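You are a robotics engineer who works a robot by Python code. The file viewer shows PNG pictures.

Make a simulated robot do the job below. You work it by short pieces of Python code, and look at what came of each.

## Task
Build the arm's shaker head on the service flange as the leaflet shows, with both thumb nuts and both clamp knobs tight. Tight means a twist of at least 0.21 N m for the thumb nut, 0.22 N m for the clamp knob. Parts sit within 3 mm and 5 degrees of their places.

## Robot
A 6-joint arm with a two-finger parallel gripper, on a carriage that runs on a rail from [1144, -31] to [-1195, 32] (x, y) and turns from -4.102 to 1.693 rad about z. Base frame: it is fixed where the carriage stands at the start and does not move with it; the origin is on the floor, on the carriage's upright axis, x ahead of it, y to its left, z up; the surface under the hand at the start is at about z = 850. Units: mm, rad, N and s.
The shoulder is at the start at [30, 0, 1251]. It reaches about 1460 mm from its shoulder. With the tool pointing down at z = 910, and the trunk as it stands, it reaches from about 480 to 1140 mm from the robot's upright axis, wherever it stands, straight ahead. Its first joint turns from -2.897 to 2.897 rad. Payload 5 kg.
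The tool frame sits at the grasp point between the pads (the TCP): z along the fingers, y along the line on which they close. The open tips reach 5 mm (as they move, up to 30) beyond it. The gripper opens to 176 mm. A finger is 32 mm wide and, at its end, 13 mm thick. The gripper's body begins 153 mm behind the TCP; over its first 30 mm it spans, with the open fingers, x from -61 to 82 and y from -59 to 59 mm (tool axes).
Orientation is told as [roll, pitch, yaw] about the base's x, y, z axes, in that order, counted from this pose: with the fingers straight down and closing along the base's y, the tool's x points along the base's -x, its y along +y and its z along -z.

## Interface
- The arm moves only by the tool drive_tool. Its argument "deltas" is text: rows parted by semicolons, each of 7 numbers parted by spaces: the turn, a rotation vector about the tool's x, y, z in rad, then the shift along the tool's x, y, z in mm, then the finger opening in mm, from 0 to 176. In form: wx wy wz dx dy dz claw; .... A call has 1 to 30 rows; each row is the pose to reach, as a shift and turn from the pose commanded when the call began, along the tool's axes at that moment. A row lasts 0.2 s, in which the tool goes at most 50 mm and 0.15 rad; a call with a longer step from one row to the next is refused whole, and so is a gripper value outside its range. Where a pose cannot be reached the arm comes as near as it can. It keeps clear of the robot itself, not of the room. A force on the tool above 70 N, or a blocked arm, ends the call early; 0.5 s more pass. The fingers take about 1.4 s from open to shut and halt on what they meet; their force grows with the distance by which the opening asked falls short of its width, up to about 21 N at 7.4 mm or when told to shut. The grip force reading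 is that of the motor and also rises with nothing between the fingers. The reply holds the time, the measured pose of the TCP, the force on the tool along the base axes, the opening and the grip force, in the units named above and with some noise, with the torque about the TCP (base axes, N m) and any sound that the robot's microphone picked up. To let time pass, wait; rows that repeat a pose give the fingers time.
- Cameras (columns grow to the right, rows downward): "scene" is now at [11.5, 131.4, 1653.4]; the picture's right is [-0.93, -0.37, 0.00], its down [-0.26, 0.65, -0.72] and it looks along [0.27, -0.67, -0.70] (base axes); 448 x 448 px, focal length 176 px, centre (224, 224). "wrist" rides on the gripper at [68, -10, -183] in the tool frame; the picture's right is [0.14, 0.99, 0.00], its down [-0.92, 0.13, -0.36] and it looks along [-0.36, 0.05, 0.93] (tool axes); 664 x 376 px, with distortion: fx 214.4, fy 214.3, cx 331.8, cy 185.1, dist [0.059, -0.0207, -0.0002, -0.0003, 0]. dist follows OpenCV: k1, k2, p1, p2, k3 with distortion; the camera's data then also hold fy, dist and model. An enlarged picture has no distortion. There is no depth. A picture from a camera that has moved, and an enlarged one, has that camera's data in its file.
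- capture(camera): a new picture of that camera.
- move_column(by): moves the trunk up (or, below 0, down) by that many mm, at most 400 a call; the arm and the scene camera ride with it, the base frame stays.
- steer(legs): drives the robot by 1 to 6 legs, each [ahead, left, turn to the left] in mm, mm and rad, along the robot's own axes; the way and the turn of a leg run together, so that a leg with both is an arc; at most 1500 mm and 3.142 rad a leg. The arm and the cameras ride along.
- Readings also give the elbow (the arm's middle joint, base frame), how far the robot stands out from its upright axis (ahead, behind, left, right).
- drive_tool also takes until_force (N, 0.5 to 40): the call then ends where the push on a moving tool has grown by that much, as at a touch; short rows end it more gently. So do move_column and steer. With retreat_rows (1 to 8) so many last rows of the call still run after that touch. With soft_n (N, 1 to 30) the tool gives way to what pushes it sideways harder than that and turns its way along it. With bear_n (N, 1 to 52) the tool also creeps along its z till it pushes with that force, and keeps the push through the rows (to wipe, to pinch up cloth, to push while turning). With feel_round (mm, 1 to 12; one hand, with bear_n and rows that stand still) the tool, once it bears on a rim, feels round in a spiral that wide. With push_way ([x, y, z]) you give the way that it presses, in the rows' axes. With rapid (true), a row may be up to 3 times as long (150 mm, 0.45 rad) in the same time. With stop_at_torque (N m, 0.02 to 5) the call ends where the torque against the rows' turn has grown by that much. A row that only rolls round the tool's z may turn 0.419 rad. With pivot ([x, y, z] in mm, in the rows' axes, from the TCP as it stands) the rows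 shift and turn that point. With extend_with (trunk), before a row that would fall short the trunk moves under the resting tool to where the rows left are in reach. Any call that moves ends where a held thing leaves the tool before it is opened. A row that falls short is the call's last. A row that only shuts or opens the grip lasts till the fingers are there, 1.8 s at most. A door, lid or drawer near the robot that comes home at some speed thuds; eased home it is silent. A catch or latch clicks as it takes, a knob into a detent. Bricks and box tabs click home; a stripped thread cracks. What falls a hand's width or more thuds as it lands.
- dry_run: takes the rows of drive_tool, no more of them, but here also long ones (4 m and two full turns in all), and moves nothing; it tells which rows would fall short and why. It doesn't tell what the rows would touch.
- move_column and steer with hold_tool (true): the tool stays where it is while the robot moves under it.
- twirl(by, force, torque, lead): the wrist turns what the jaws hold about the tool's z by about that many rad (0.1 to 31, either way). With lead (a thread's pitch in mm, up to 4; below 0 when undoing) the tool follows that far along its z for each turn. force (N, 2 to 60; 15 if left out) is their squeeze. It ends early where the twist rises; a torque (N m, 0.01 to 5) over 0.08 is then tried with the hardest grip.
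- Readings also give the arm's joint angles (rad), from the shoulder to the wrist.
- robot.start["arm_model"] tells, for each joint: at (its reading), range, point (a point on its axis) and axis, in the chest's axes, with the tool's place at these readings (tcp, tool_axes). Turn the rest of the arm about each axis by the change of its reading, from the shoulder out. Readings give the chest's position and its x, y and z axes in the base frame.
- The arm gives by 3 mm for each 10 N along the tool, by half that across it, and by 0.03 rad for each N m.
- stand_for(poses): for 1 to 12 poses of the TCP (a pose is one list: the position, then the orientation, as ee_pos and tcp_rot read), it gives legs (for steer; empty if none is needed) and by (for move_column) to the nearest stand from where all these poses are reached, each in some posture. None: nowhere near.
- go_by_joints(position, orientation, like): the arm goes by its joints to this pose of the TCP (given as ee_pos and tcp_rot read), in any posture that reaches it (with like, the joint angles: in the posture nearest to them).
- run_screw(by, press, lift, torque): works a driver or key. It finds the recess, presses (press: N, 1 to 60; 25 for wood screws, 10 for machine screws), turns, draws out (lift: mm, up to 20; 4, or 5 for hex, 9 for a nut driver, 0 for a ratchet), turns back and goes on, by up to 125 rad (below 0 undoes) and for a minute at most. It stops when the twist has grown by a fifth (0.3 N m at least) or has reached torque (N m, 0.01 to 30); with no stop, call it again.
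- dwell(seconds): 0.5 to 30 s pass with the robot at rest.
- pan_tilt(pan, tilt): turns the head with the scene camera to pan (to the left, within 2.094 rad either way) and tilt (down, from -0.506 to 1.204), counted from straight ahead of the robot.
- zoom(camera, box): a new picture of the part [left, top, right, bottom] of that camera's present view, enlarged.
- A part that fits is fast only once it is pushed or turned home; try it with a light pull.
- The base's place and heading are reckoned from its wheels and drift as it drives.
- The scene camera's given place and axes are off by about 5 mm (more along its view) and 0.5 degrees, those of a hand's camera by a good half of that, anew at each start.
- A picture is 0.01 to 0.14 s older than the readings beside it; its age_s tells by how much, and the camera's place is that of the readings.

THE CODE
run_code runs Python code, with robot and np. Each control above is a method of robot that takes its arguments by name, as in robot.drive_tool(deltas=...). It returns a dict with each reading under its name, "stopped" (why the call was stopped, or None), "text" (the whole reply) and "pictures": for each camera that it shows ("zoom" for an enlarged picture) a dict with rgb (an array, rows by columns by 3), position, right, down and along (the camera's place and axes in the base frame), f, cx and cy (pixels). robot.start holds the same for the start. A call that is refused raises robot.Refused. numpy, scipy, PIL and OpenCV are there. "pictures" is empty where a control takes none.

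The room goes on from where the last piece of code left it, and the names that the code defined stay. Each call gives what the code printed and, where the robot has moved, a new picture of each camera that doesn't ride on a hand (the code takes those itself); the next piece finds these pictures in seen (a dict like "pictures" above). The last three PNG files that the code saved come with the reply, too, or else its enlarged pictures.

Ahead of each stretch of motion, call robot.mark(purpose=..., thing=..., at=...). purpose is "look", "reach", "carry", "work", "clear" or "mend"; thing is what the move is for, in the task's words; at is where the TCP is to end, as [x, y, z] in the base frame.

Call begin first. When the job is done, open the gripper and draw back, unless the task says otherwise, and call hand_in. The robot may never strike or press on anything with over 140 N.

Request:
begin()

```text
The code runs in /workdir/runs/start0.
clock: 0.0
ee_pos: [-266.9, -583.1, 1146.4]
tcp_rot: [0.0, 0.001, -0.001]
contact_force: [-0.5, -0.9, 1.5]
torque: [0.03, -0.03, 0.0]
gripper_width: 176.1
grasp_force: 0.0
joint angles: [2.042, 0.449, 0.0, 2.009, 0.0, 0.684, -2.042]
elbow: [-117.0, -288.6, 1816.9]
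trunk travel left (down, up): [-218.0, 132.0]
robot x, y, heading: [-3.7, 1.0, -0.001]
stands out: [1378.0, 1429.0, 316.0, 703.0]
chest position: [2.1, -0.4, 1250.5]
chest axes: [[1.0, 0.0, 0.0], [0.0, 1.0, 0.0], [0.0, 0.0, 1.0]]
head pan, tilt: [-1.19, 0.77]
at 0 s; pictures: scene
```

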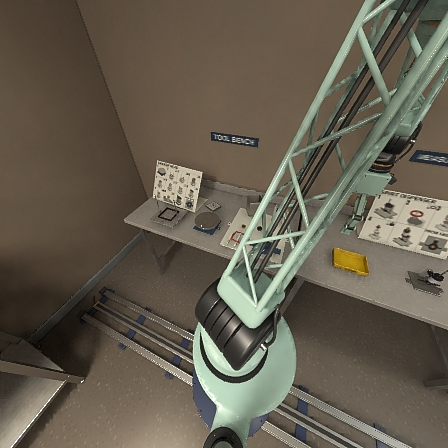

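```python
import json
from PIL import Image
print({k:(v if k!='pictures' else list(v.keys())) for k,v in robot.start.items() if k!='text'})
def save(p,name,scale=1):
    im=Image.fromarray(np.asarray(p['rgb']).astype(np.uint8))
    if scale!=1: im=im.resize((int(im.width*scale),int(im.height*scale)),Image.LANCZOS)
    im.save(name)
r=robot.capture(camera='wrist'); save(r['pictures']['wrist'],'w0.png',2)
print({k:v for k,v in r['pictures']['wrist'].items() if k!='rgb'})
z=robot.zoom(camera='scene',box=[140,150,230,240]); save(z['pictures']['zoom'],'z0.png',2)
print({k:v for k,v in z['pictures']['zoom'].items() if k!='rgb'}, z['pictures']['zoom']['rgb'].shape)
z=robot.zoom(camera='scene',box=[110,120,448,330]); save(z['pictures']['zoom'],'z1.png',2)
```

```text
{'stopped': None, 'clock': 0.0, 'ee_pos': [-266.9, -583.1, 1146.4], 'tcp_rot': [0.0, 0.001, -0.001], 'contact_force': [-0.5, -0.9, 1.5], 'torque': [0.03, -0.03, 0.0], 'gripper_width': 176.1, 'grasp_force': 0.0, 'joint angles': [2.042, 0.449, 0.0, 2.009, 0.0, 0.684, -2.042], 'elbow': [-117.0, -288.6, 1816.9], 'trunk travel left (down, up)': [-218.0, 132.0], 'robot x, y, heading': [-3.7, 1.0, -0.001], 'stands out': [1378.0, 1429.0, 316.0, 703.0], 'chest position': [2.1, -0.4, 1250.5], 'chest axes': [[1.0, 0.0, 0.0], [0.0, 1.0, 0.0], [0.0, 0.0, 1.0]], 'head pan, tilt': [-1.19, 0.77], 'pictures': ['scene', 'wrist'], 'arm_model': {'at': [2.04169, 0.44855, 0.0, 2.008, -0.00017, 0.68487, -2.04169], 'range': [[-2.86234, 2.86234], [-1.46608, 2.05949], [0.0, 0.0], [0.03491, 2.56563], [-2.86234, 2.86234], [-2.00713, 2.00713], [-3.00197, 3.00197]], 'point': [[30.0, 0.0, -178.0], [30.0, 0.0, 0.0], [-8.3, -75.3, 175.6], [-116.2, -287.2, 565.8], [-175.2, -403.1, 477.7], [-267.0, -583.5, 230.0], [-267.0, -583.5, 160.0]], 'axis': [[0.0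, 0.0, -1.0], [0.8912, -0.4536, 0.0], [0.0, 0.0, 0.0], [0.8912, -0.4536, 0.0], [-0.287, -0.5638, -0.7744], [0.8912, -0.4536, -0.0001], [-0.0001, 0.0, -1.0]], 'slides': [False, False, False, False, False, False, False], 'tcp': [-267.0, -583.5, -103.0], 'tool_axes': [[-1.0, -0.0001, 0.0001], [-0.0001, 1.0, 0.0], [-0.0001, 0.0, -1.0]]}}
{'position': array([-334.4, -592.9, 1331.4]), 'right': array([-1.368e-01,  9.906e-01,  1.000e-04]), 'down': array([0.9231, 0.1274, 0.3629]), 'along': array([ 0.3595,  0.0498, -0.9319]), 'f': 214.4, 'cx': 331.8, 'cy': 185.1, 'fy': 214.3, 'dist': array([ 0.059 , -0.0207, -0.0002, -0.0003,  0.    ]), 'model': 'radial', 'age_s': 0.082}
{'position': array([  11.5,  131.4, 1653.4]), 'right': array([-0.9285, -0.3713,  0.    ]), 'down': array([-0.2583,  0.6459, -0.7184]), 'along': array([ 0.2667, -0.667 , -0.6957]), 'f': 873.4, 'cx': 418.1, 'cy': 368.4, 'age_s': 0.089} (448, 448, 3)
at 0 s; pictures: w0.png, z0.png, z1.png
```

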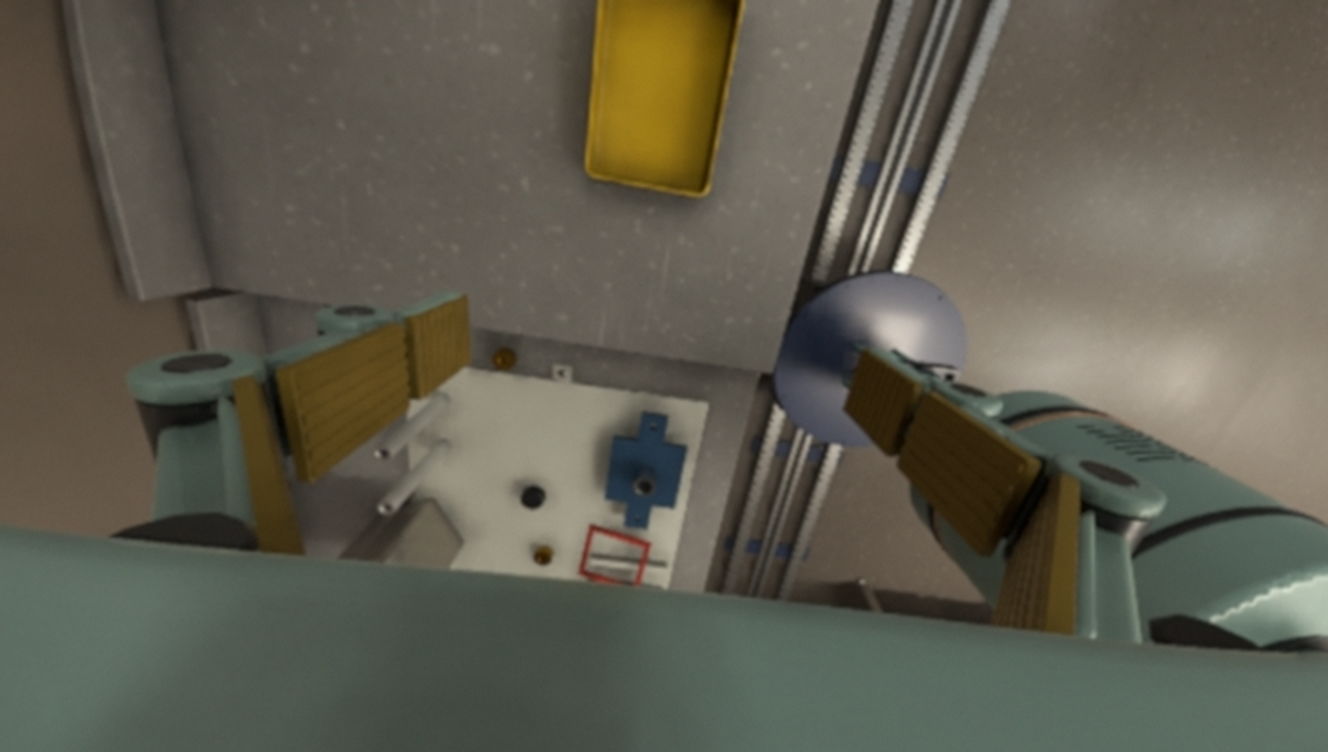

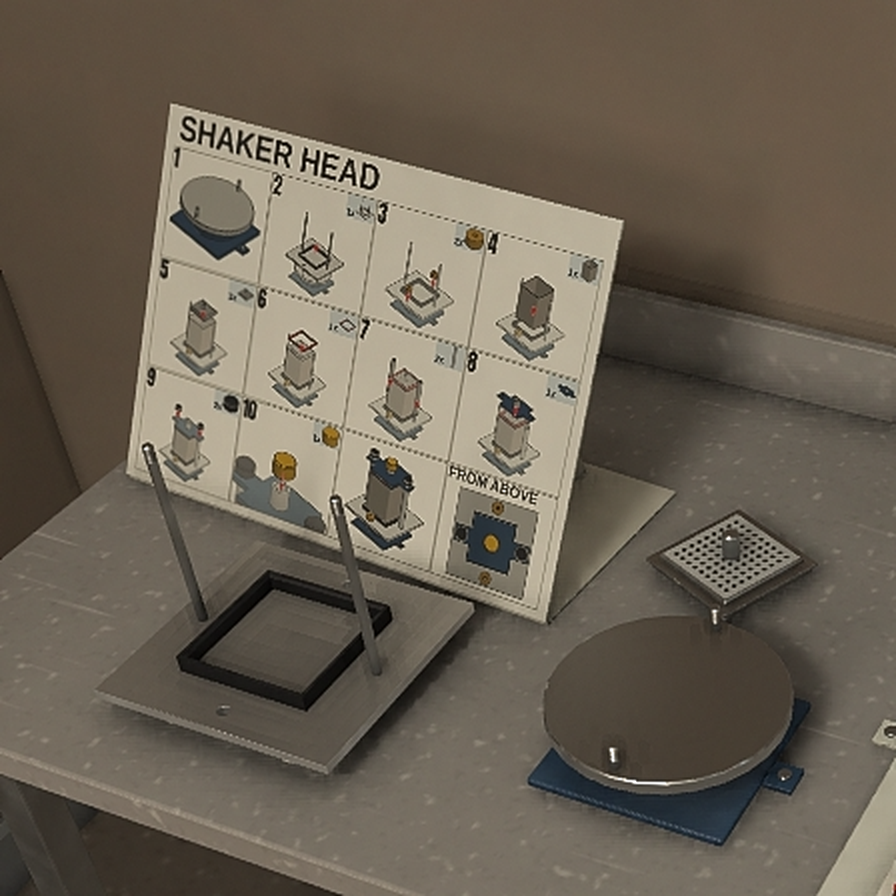

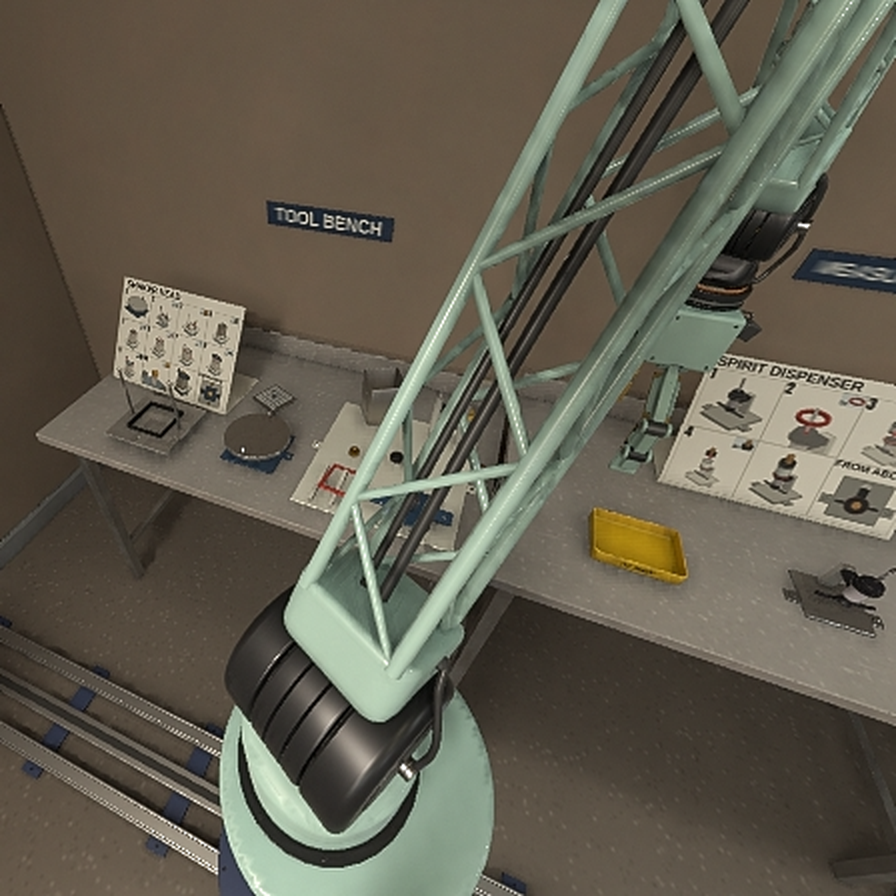

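```python
z=robot.zoom(camera='scene',box=[148,156,206,214]); save(z['pictures']['zoom'],'z0.png',3)
z=robot.zoom(camera='scene',box=[215,185,295,265]); save(z['pictures']['zoom'],'z1.png',2)
z=robot.zoom(camera='wrist',box=[170,150,370,310]); save(z['pictures']['zoom'],'z2.png',2)
print(z['pictures']['zoom']['rgb'].shape)
```

```text
(377, 664, 3)
at 0 s; pictures: z0.png, z1.png, z2.png
```

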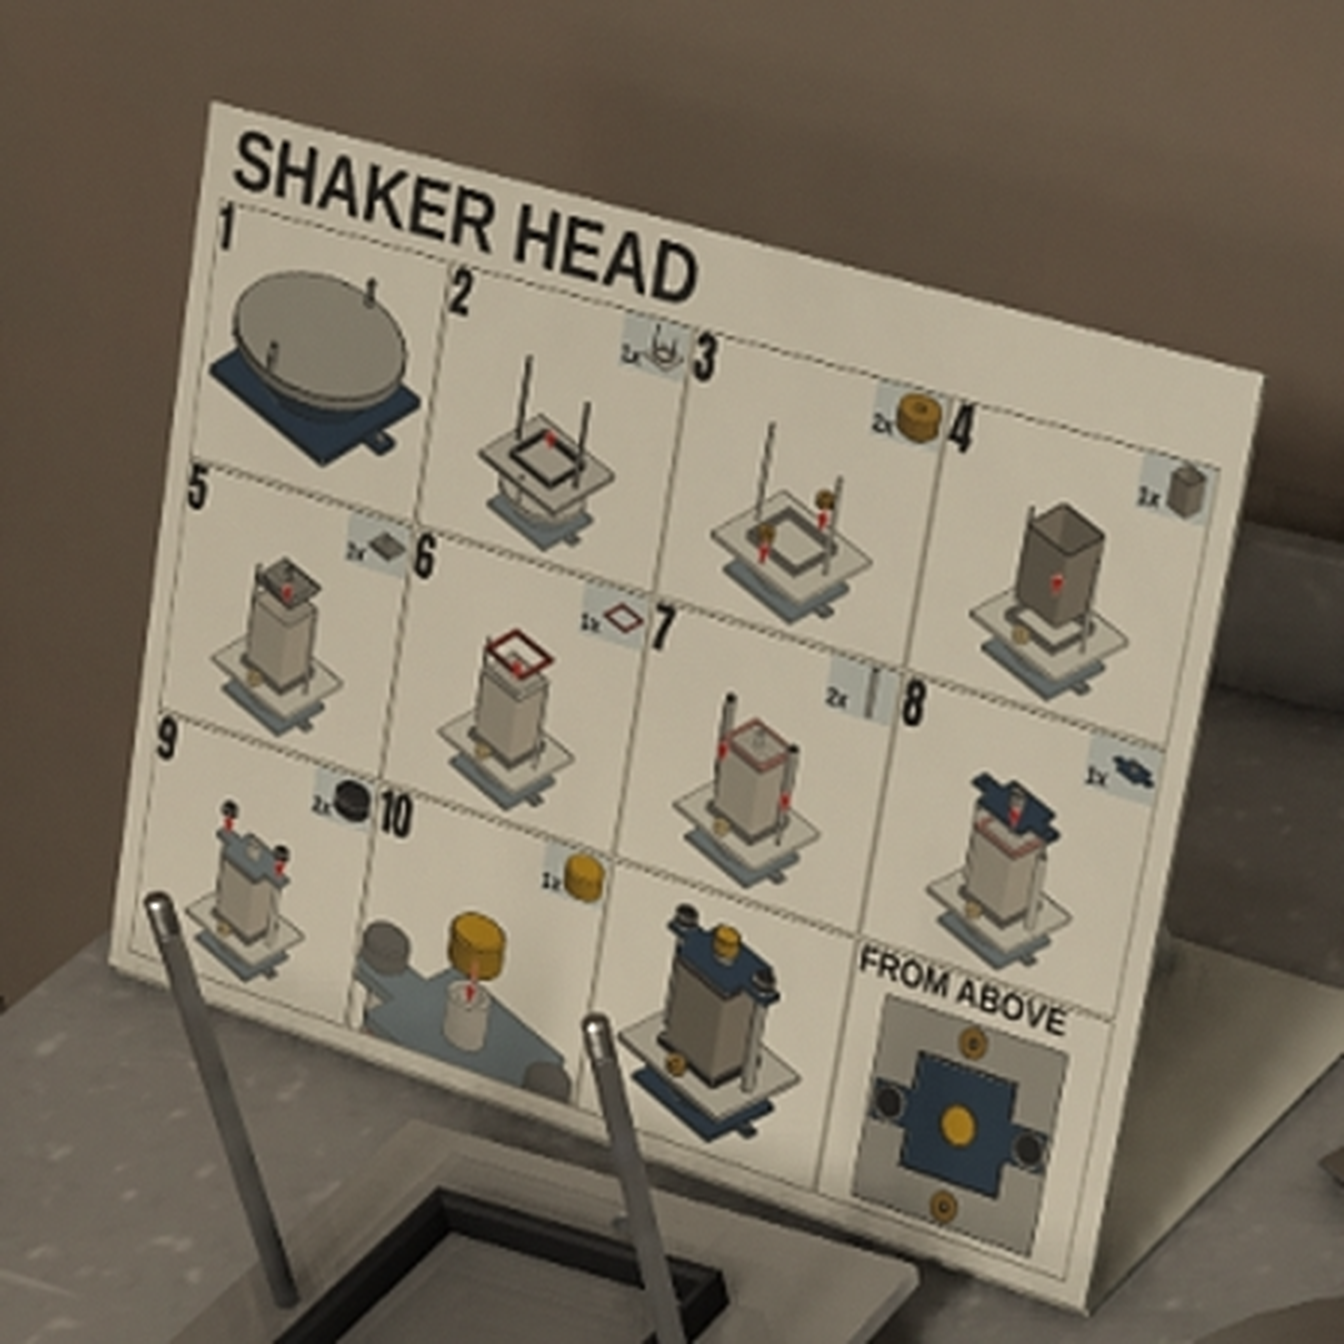

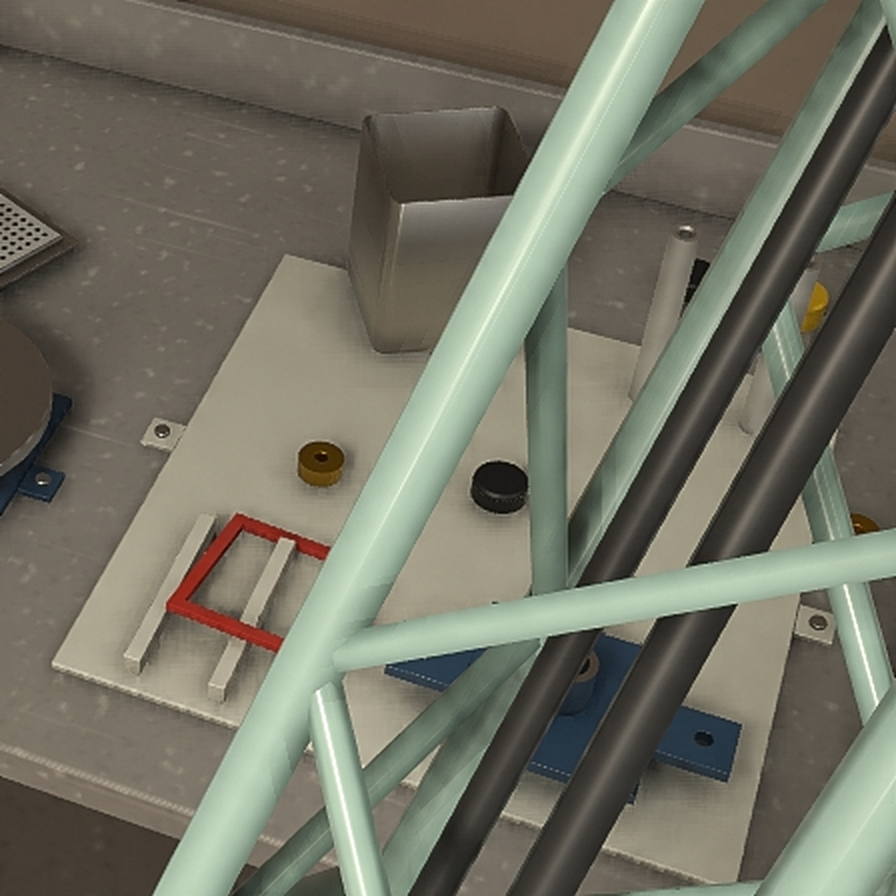

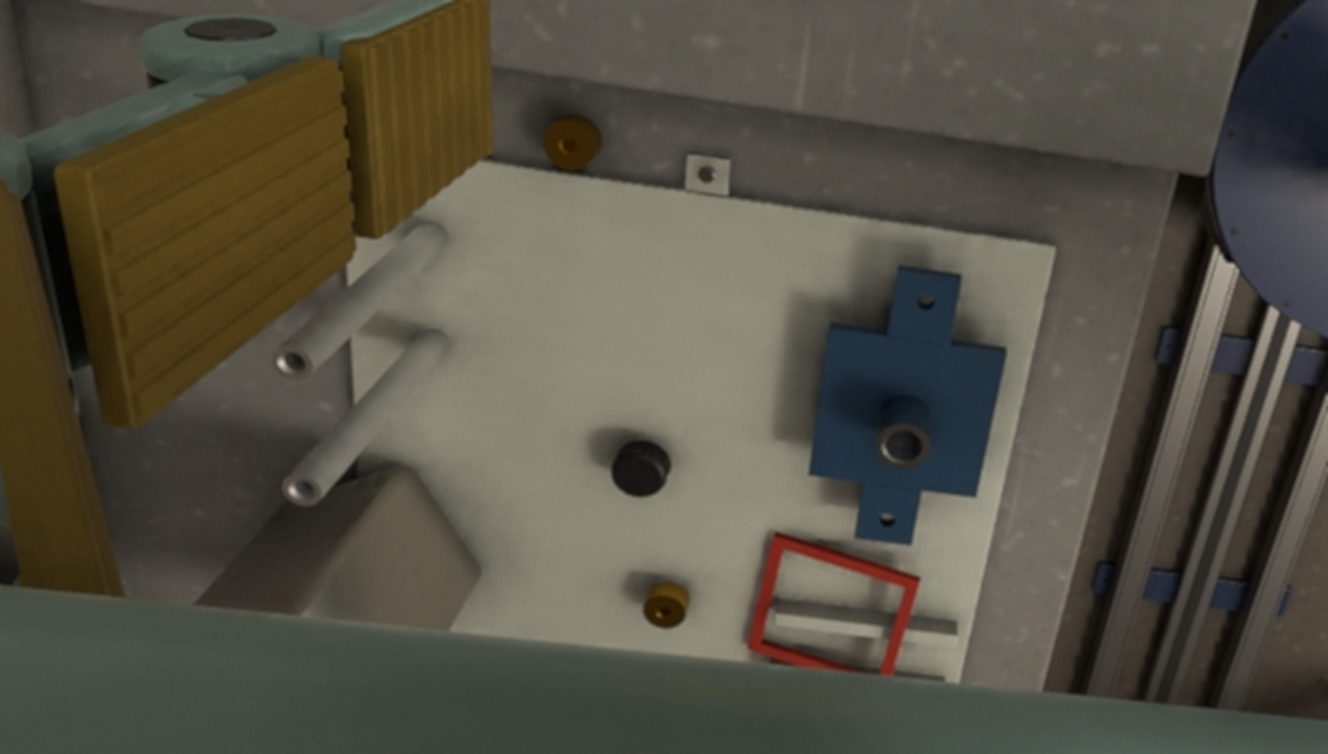

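```python
import cv2, pickle
from scipy.spatial.transform import Rotation as Rot
np.set_printoptions(precision=3,suppress=True,linewidth=160)
def ray(p,u,v):
    if 'dist' in p and p.get('dist') is not None and np.any(np.asarray(p['dist'])!=0):
        K=np.array([[p['f'],0,p['cx']],[0,p.get('fy',p['f']),p['cy']],[0,0,1]])
        x,y=cv2.undistortPoints(np.array([[[u,v]]],float),K,np.asarray(p['dist'],float))[0,0]
    else:
        x=(u-p['cx'])/p['f']; y=(v-p['cy'])/p.get('fy',p['f'])
    d=np.asarray(p['along'])+x*np.asarray(p['right'])+y*np.asarray(p['down'])
    return np.asarray(p['position'],float), d/np.linalg.norm(d)
def onz(p,u,v,z):
    o,d=ray(p,u,v); return o+d*(z-o[2])/d[2]
def proj(p,X):
    X=np.atleast_2d(np.asarray(X,float))-np.asarray(p['position'])
    c=np.stack([X@np.asarray(p['right']),X@np.asarray(p['down']),X@np.asarray(p['along'])],1)
    x=c[:,0]/c[:,2]; y=c[:,1]/c[:,2]
    if p.get('dist') is not None:
        k1,k2,p1,p2,k3=p['dist']; r2=x*x+y*y; s=1+k1*r2+k2*r2*r2+k3*r2**3
        x,y=x*s+2*p1*x*y+p2*(r2+2*x*x), y*s+p1*(r2+2*y*y)+2*p2*x*y
    return np.stack([p['f']*x+p['cx'],p.get('fy',p['f'])*y+p['cy']],1)
def tri(obs):
    A=np.zeros((3,3));b=np.zeros(3)
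    rs=[ray(*o) for o in obs]
    for o,d in rs:
        M=np.eye(3)-np.outer(d,d);A+=M;b+=M@o
    X=np.linalg.solve(A,b)
    return X,[round(float(np.linalg.norm((np.eye(3)-np.outer(d,d))@(X-o))),2) for o,d in rs]
P={}
def zoom(name,cam,box,scale=2):
    z=robot.zoom(camera=cam,box=box)['pictures']['zoom']; P[name]=z; save(z,name+'.png',scale); return z
a=zoom('s0a','scene',[140,150,230,240]); b=zoom('s0b','scene',[215,185,295,265]); c=zoom('w0a','wrist',[170,150,370,310])
def h(u): return (u+0.5)/2-0.5
print('knob',tri([(b,250,240),(c,320,234)]))
print('nut',tri([(b,160.5,228),(c,333,303)]))
print('spacer',tri([(b,343,116),(c,150.5,244)]))
print('screw',tri([(b,409,311),(c,353,87)]))
print('lidhole',tri([(b,352,369),(c,463,150)]))
for n,(u,v) in dict(flange=(334,350),plate=(143,320),sieve=(366,281),leafL=(63,238),leafR=(275,311)).items(): print(n,onz(a,u,v,830))
```

```text
knob (array([  95.247, -729.337,  808.466]), [3.5, 3.5])
nut (array([ 201.876, -708.476,  809.681]), [2.79, 2.79])
spacer (array([  31.507, -860.102,  924.572]), [0.22, 0.22])
screw (array([ -99.897, -702.058,  791.948]), [3.66, 3.66])
lidhole (array([ -51.578, -569.576,  820.657]), [4.46, 4.46])
flange [ 448.927 -648.794  830.   ]
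plate [ 731.43  -604.063  830.   ]
sieve [ 470.757 -805.087  830.   ]
leafL [ 966.888 -725.628  830.   ]
leafR [ 564.85  -692.162  830.   ]
at 0 s; pictures: s0a.png, s0b.png, w0a.png
```

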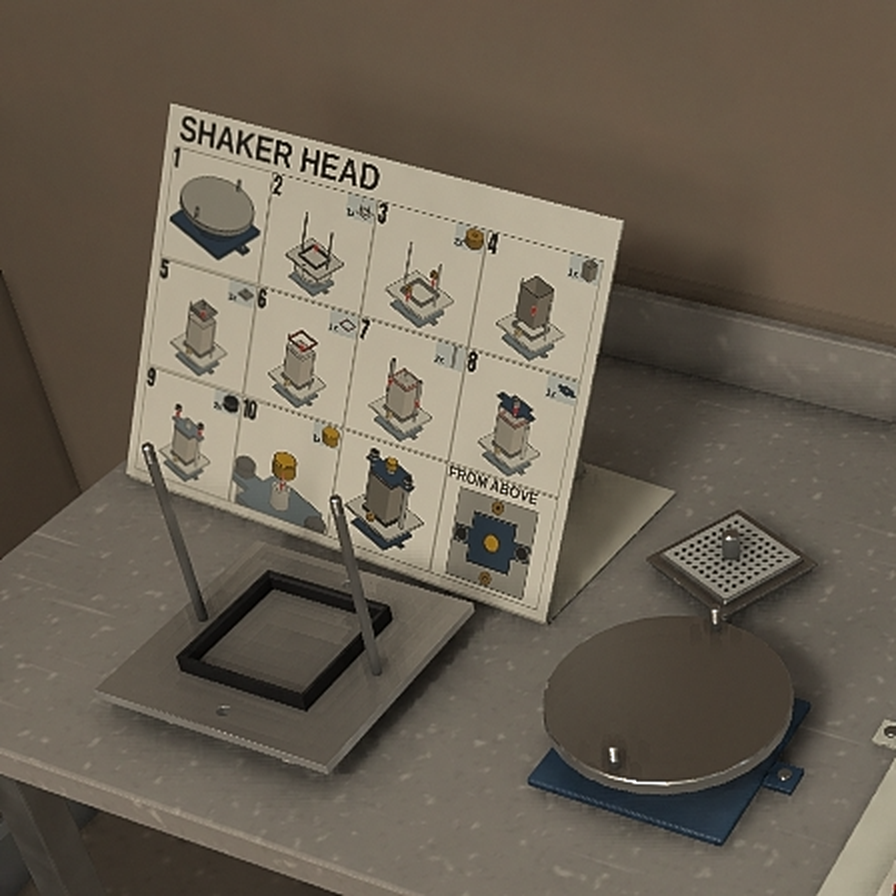

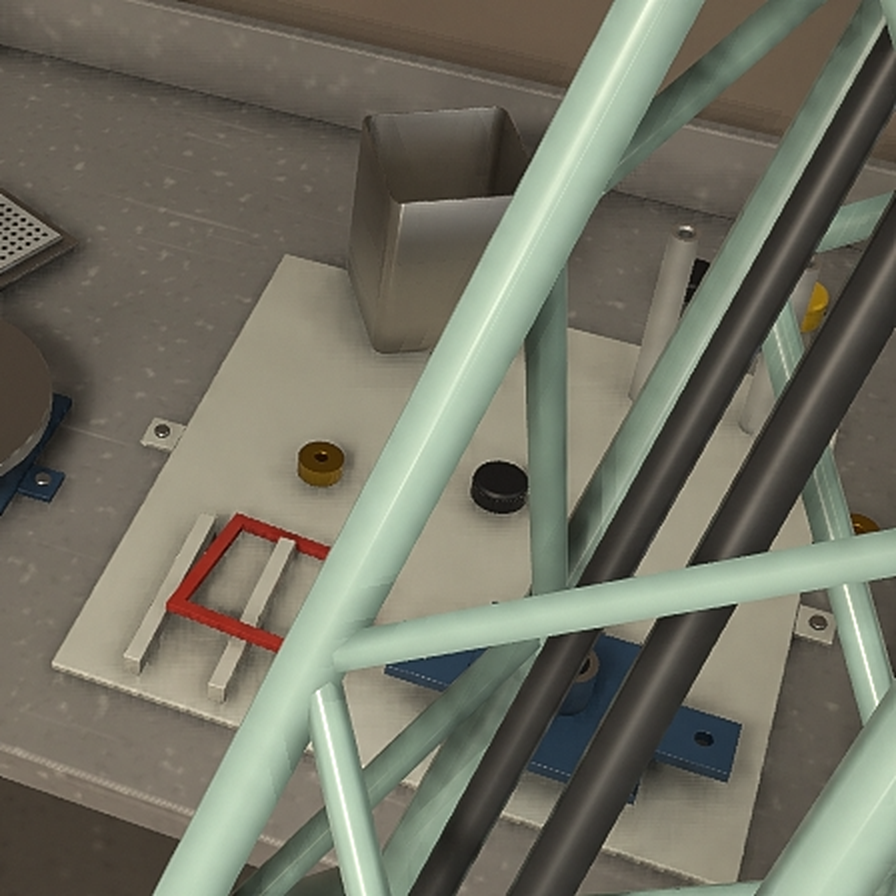

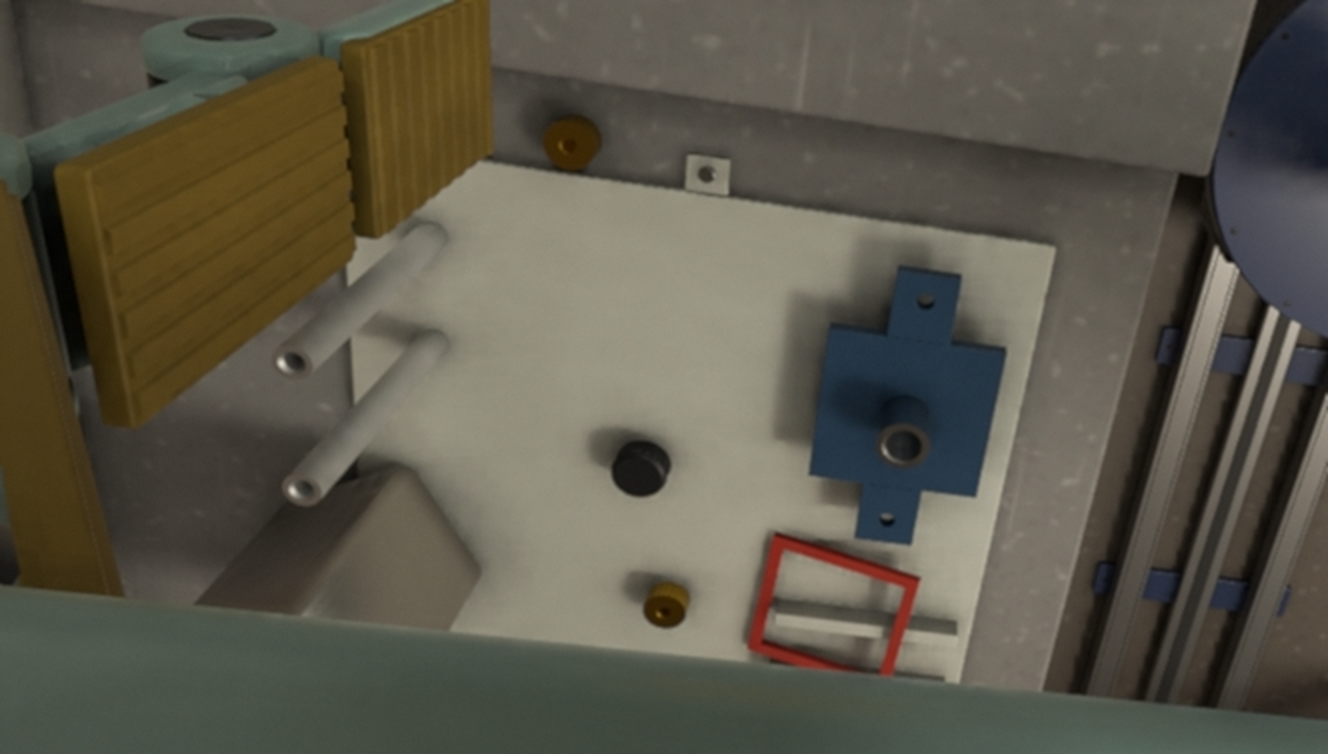

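```python
def rd(r):
    return {k:r.get(k) for k in ['stopped','clock','ee_pos','tcp_rot','contact_force','torque','gripper_width','grasp_force','joint angles']}
robot.mark(purpose='reach',thing='base plate of the shaker head (carriage to the tool bench)',at=[50,-590,1146])
r=robot.steer(legs=[[320,-8,0]]); print(r['text'])
r=robot.steer(legs=[[0,0,-1.57]],hold_tool=True); print(r['text'])
r=robot.pan_tilt(pan=-0.1,tilt=0.87); print(r['text'])
r=robot.capture(camera='wrist'); P['w1']=r['pictures']['wrist']; save(P['w1'],'w1.png',2)
```

```text
clock: 2.4
ee_pos: [50.2, -591.4, 1147.8]
tcp_rot: [-0.001, 0.002, -0.004]
contact_force: [-0.7, 0.3, -0.8]
torque: [0.0, 0.01, -0.03]
gripper_width: 176.1
grasp_force: 0.0
joint angles: [2.042, 0.449, 0.0, 2.009, 0.0, 0.684, -2.042]
elbow: [204.5, -295.6, 1816.7]
trunk travel left (down, up): [-218.0, 132.0]
robot x, y, heading: [321.0, -11.2, -0.003]
stands out: [1057.0, 1748.0, 316.0, 704.0]
chest position: [319.5, -9.7, 1251.3]
chest axes: [[1.0, -0.0054, -0.0001], [0.0054, 1.0, 0.0002], [0.0001, -0.0002, 1.0]]
head pan, tilt: [-1.19, 0.77]
clock: 15.6
ee_pos: [36.2, -585.1, 1148.3]
tcp_rot: [0.004, -0.002, -0.034]
contact_force: [0.2, 0.4, -0.6]
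torque: [0.02, 0.02, -0.04]
gripper_width: 176.1
grasp_force: 0.0
joint angles: [0.45, 0.405, 0.0, 2.091, -0.002, 0.649, -2.014]
elbow: [179.4, -303.4, 1829.0]
trunk travel left (down, up): [-218.0, 132.0]
robot x, y, heading: [318.4, -11.6, -1.6]
stands out: [704.0, 247.0, 1054.0, 1746.0]
chest position: [319.9, -9.5, 1251.3]
chest axes: [[-0.029, -0.9996, 0.0], [0.9996, -0.029, -0.0001], [0.0001, 0.0, 1.0]]
head pan, tilt: [-1.19, 0.77]
clock: 17.4
ee_pos: [36.1, -585.0, 1148.3]
tcp_rot: [0.004, -0.002, -0.034]
contact_force: [-0.5, -0.8, -0.1]
torque: [-0.01, -0.03, -0.01]
gripper_width: 176.1
grasp_force: 0.0
joint angles: [0.45, 0.407, 0.0, 2.091, -0.002, 0.649, -2.016]
elbow: [179.4, -303.4, 1829.0]
trunk travel left (down, up): [-218.0, 132.0]
robot x, y, heading: [318.4, -11.6, -1.6]
stands out: [704.0, 247.0, 1054.0, 1746.0]
chest position: [319.9, -9.5, 1251.3]
chest axes: [[-0.029, -0.9996, 0.0], [0.9996, -0.029, 0.0], [0.0, 0.0, 1.0]]
head pan, tilt: [-0.098, 0.867]
at 17 s; pictures: scene, w1.png
```

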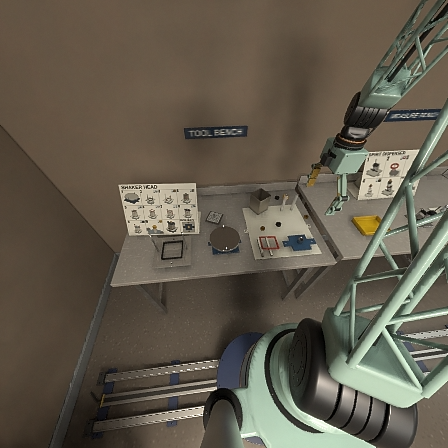

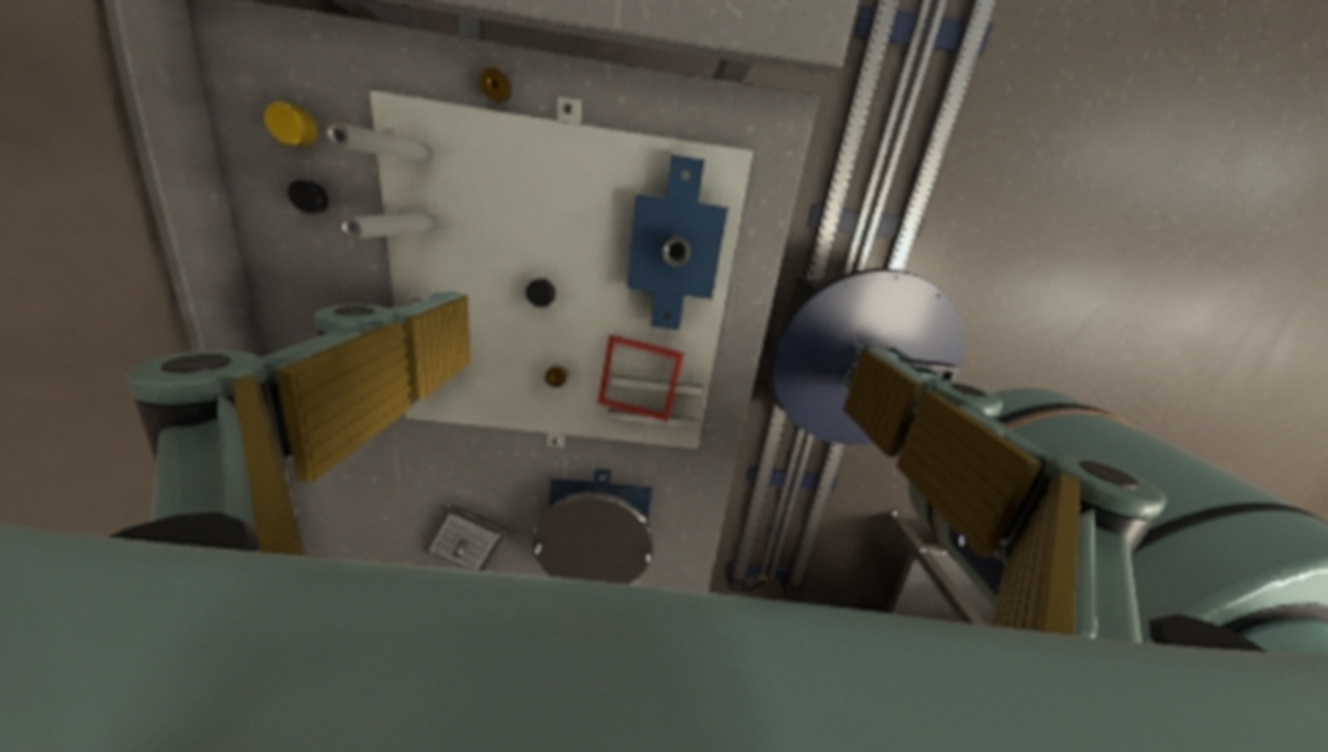

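```python
def zoom(name,cam,box,scale=2):
    r=robot.zoom(camera=cam,box=box); z=r['pictures']['zoom']; z['ee']=r.get('ee_pos'); z['rot']=r.get('tcp_rot'); z['cam']=cam; z['scale']=scale; P[name]=z; save(z,name+'.png',scale); return z
print({k:v for k,v in seen['scene'].items() if k!='rgb'})
z=zoom('s1a','scene',[120,170,200,250],3)
z=zoom('s1b','scene',[145,212,219,286],3)
z=zoom('s1c','scene',[185,196,259,270],3)
print({k:v for k,v in z.items() if k!='rgb'})
```

```text
{'position': array([ 520.9,  -73.9, 1645.2]), 'right': array([-0.992,  0.127,  0.   ]), 'down': array([ 0.097,  0.757, -0.646]), 'along': array([-0.082, -0.641, -0.763]), 'f': 175.5, 'cx': 224.0, 'cy': 224.0, 'age_s': 0.086}
{'position': array([ 520.9,  -73.9, 1645.2]), 'right': array([-0.992,  0.127,  0.   ]), 'down': array([ 0.097,  0.757, -0.646]), 'along': array([-0.082, -0.641, -0.763]), 'f': 1062.2, 'cx': 236.1, 'cy': 169.5, 'age_s': 0.086, 'ee': None, 'rot': None, 'cam': 'scene', 'scale': 3}
at 17 s; pictures: s1a.png, s1b.png, s1c.png
```

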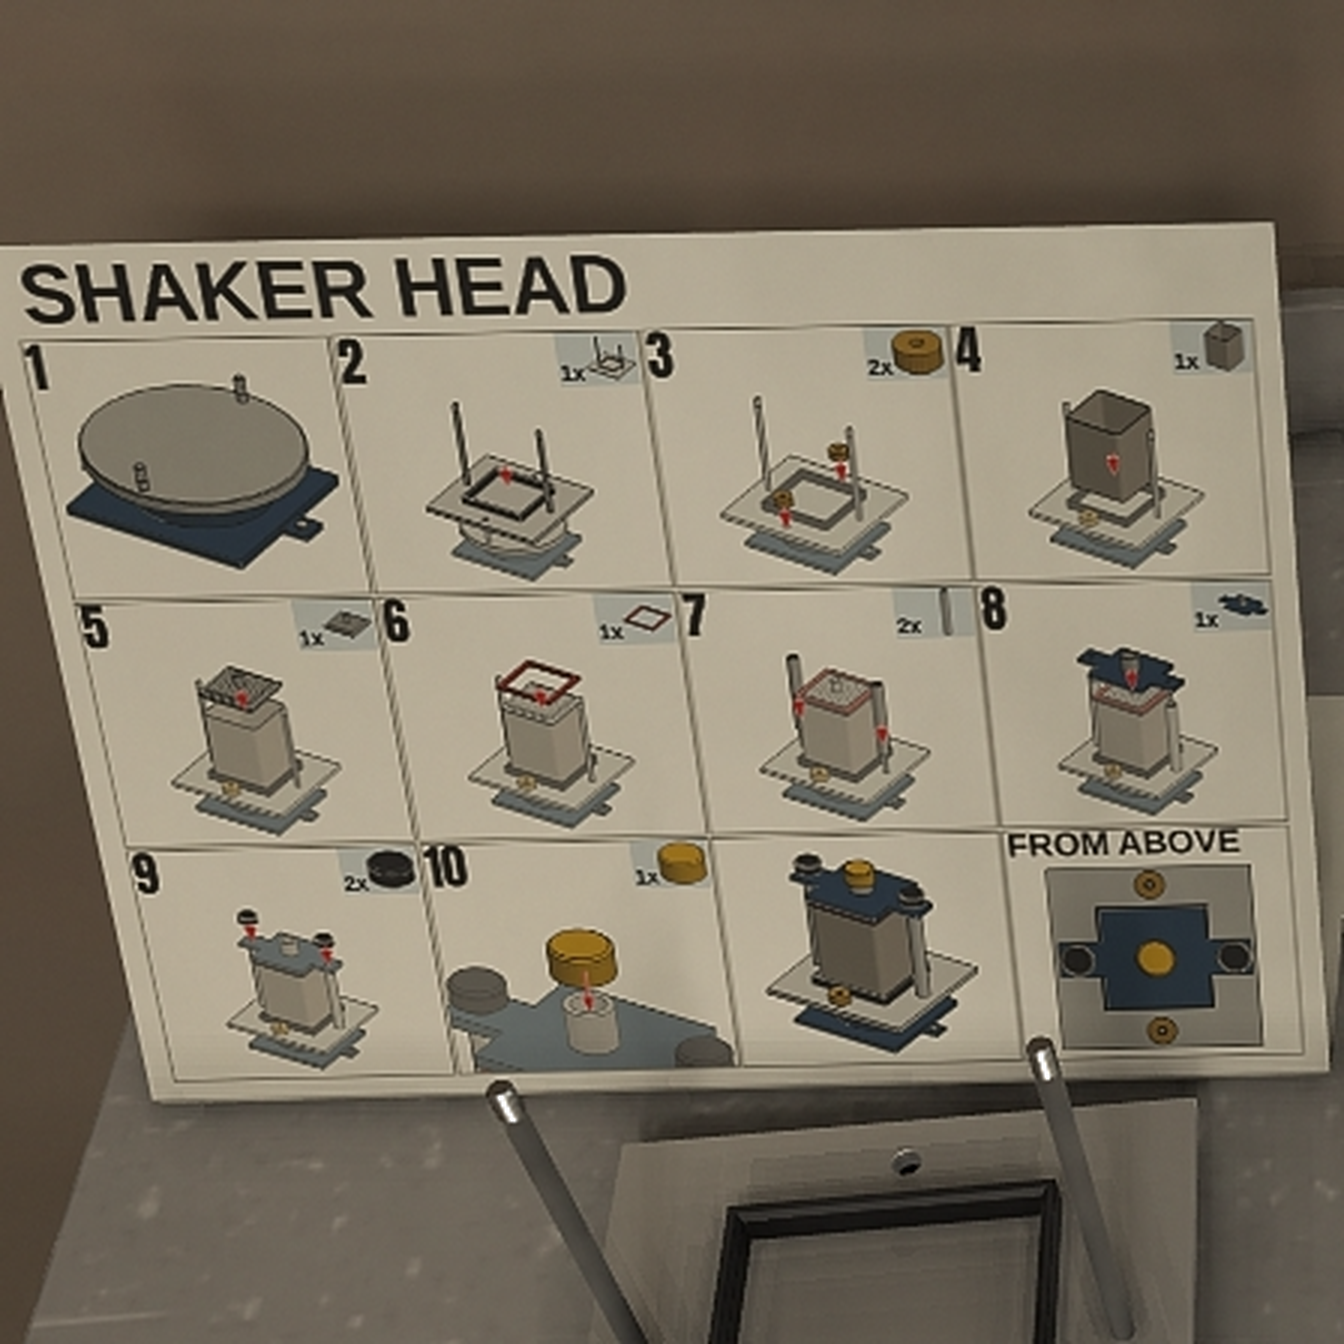

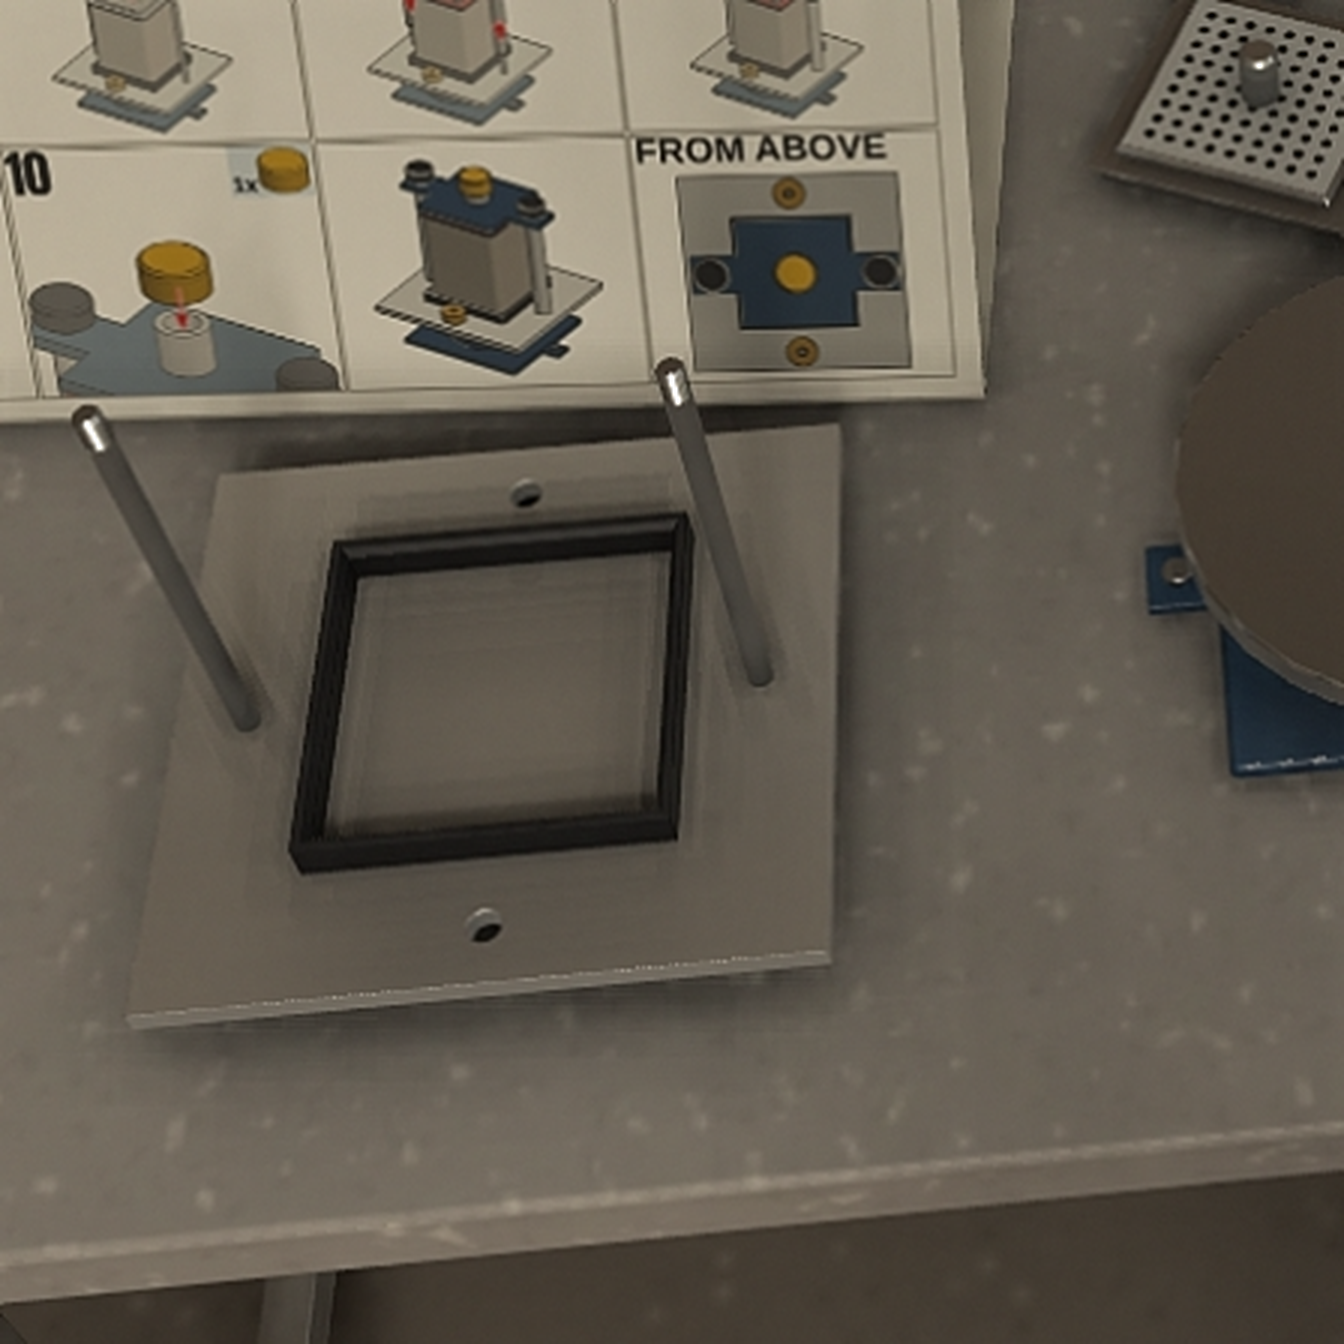

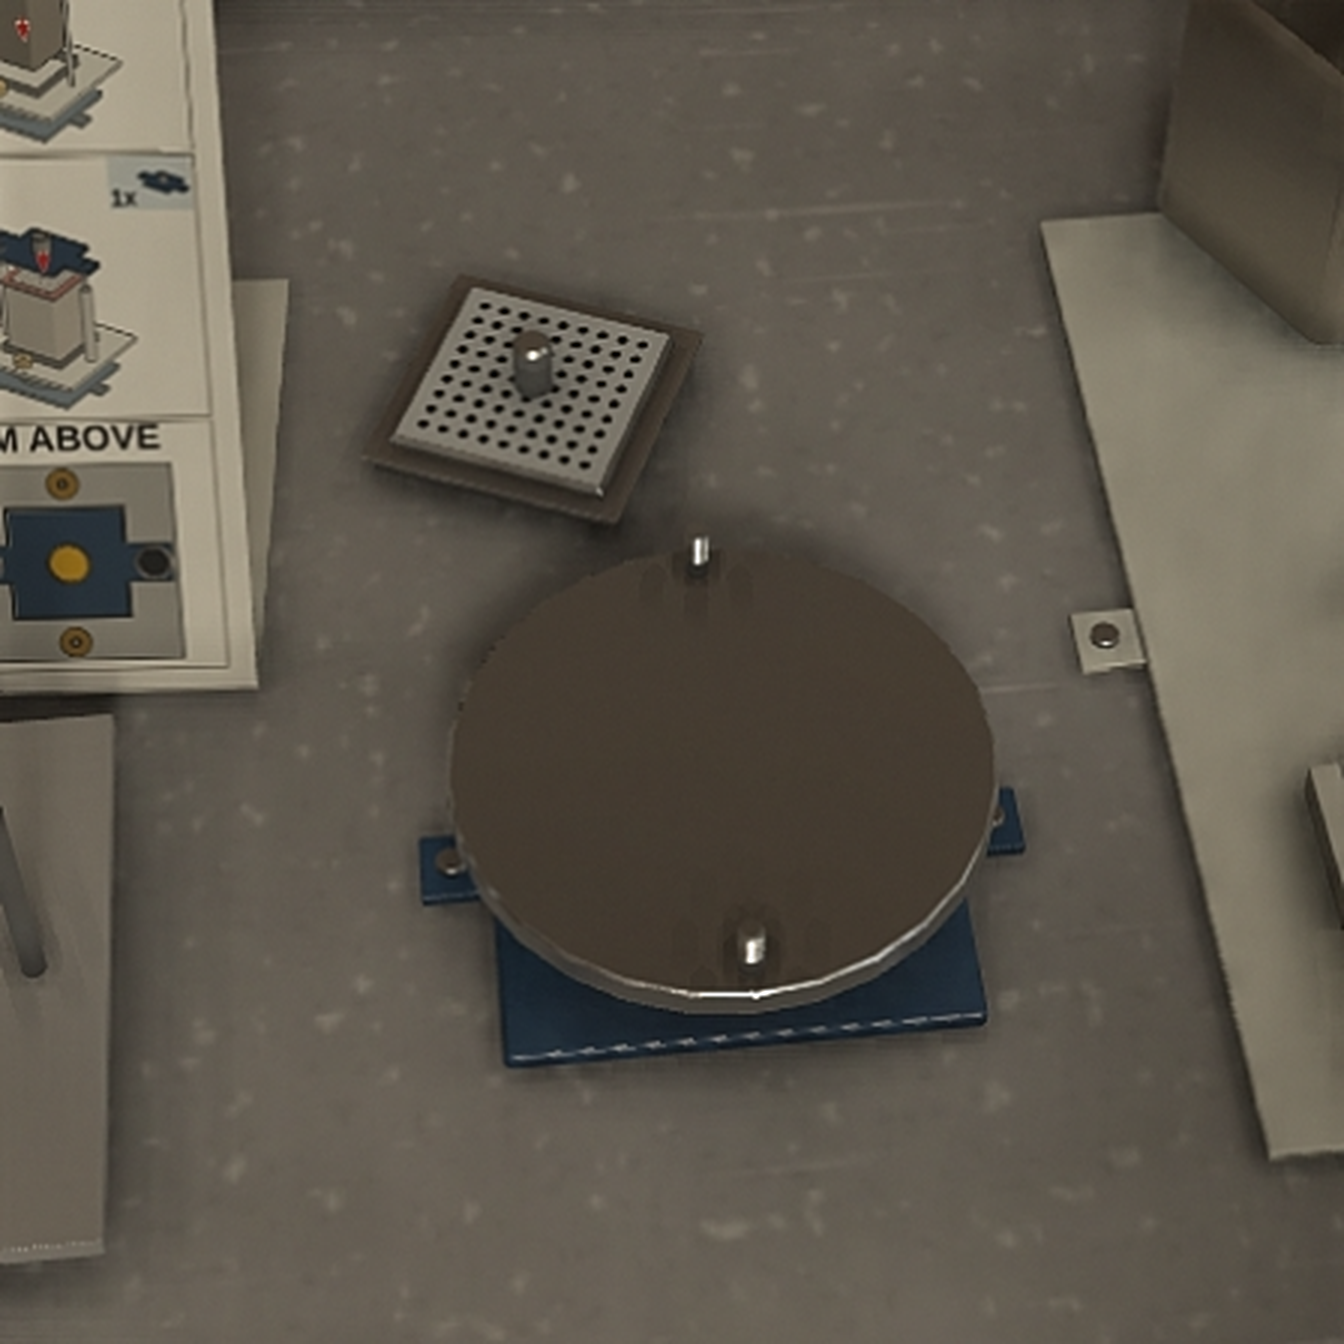

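```python
z=zoom('s1d','scene',[241,184,321,264],3)
z=zoom('w1a','wrist',[110,20,290,130],2)
z=zoom('w1b','wrist',[220,70,400,225],2)
```

```text
at 17 s; pictures: s1d.png, w1a.png, w1b.png
```

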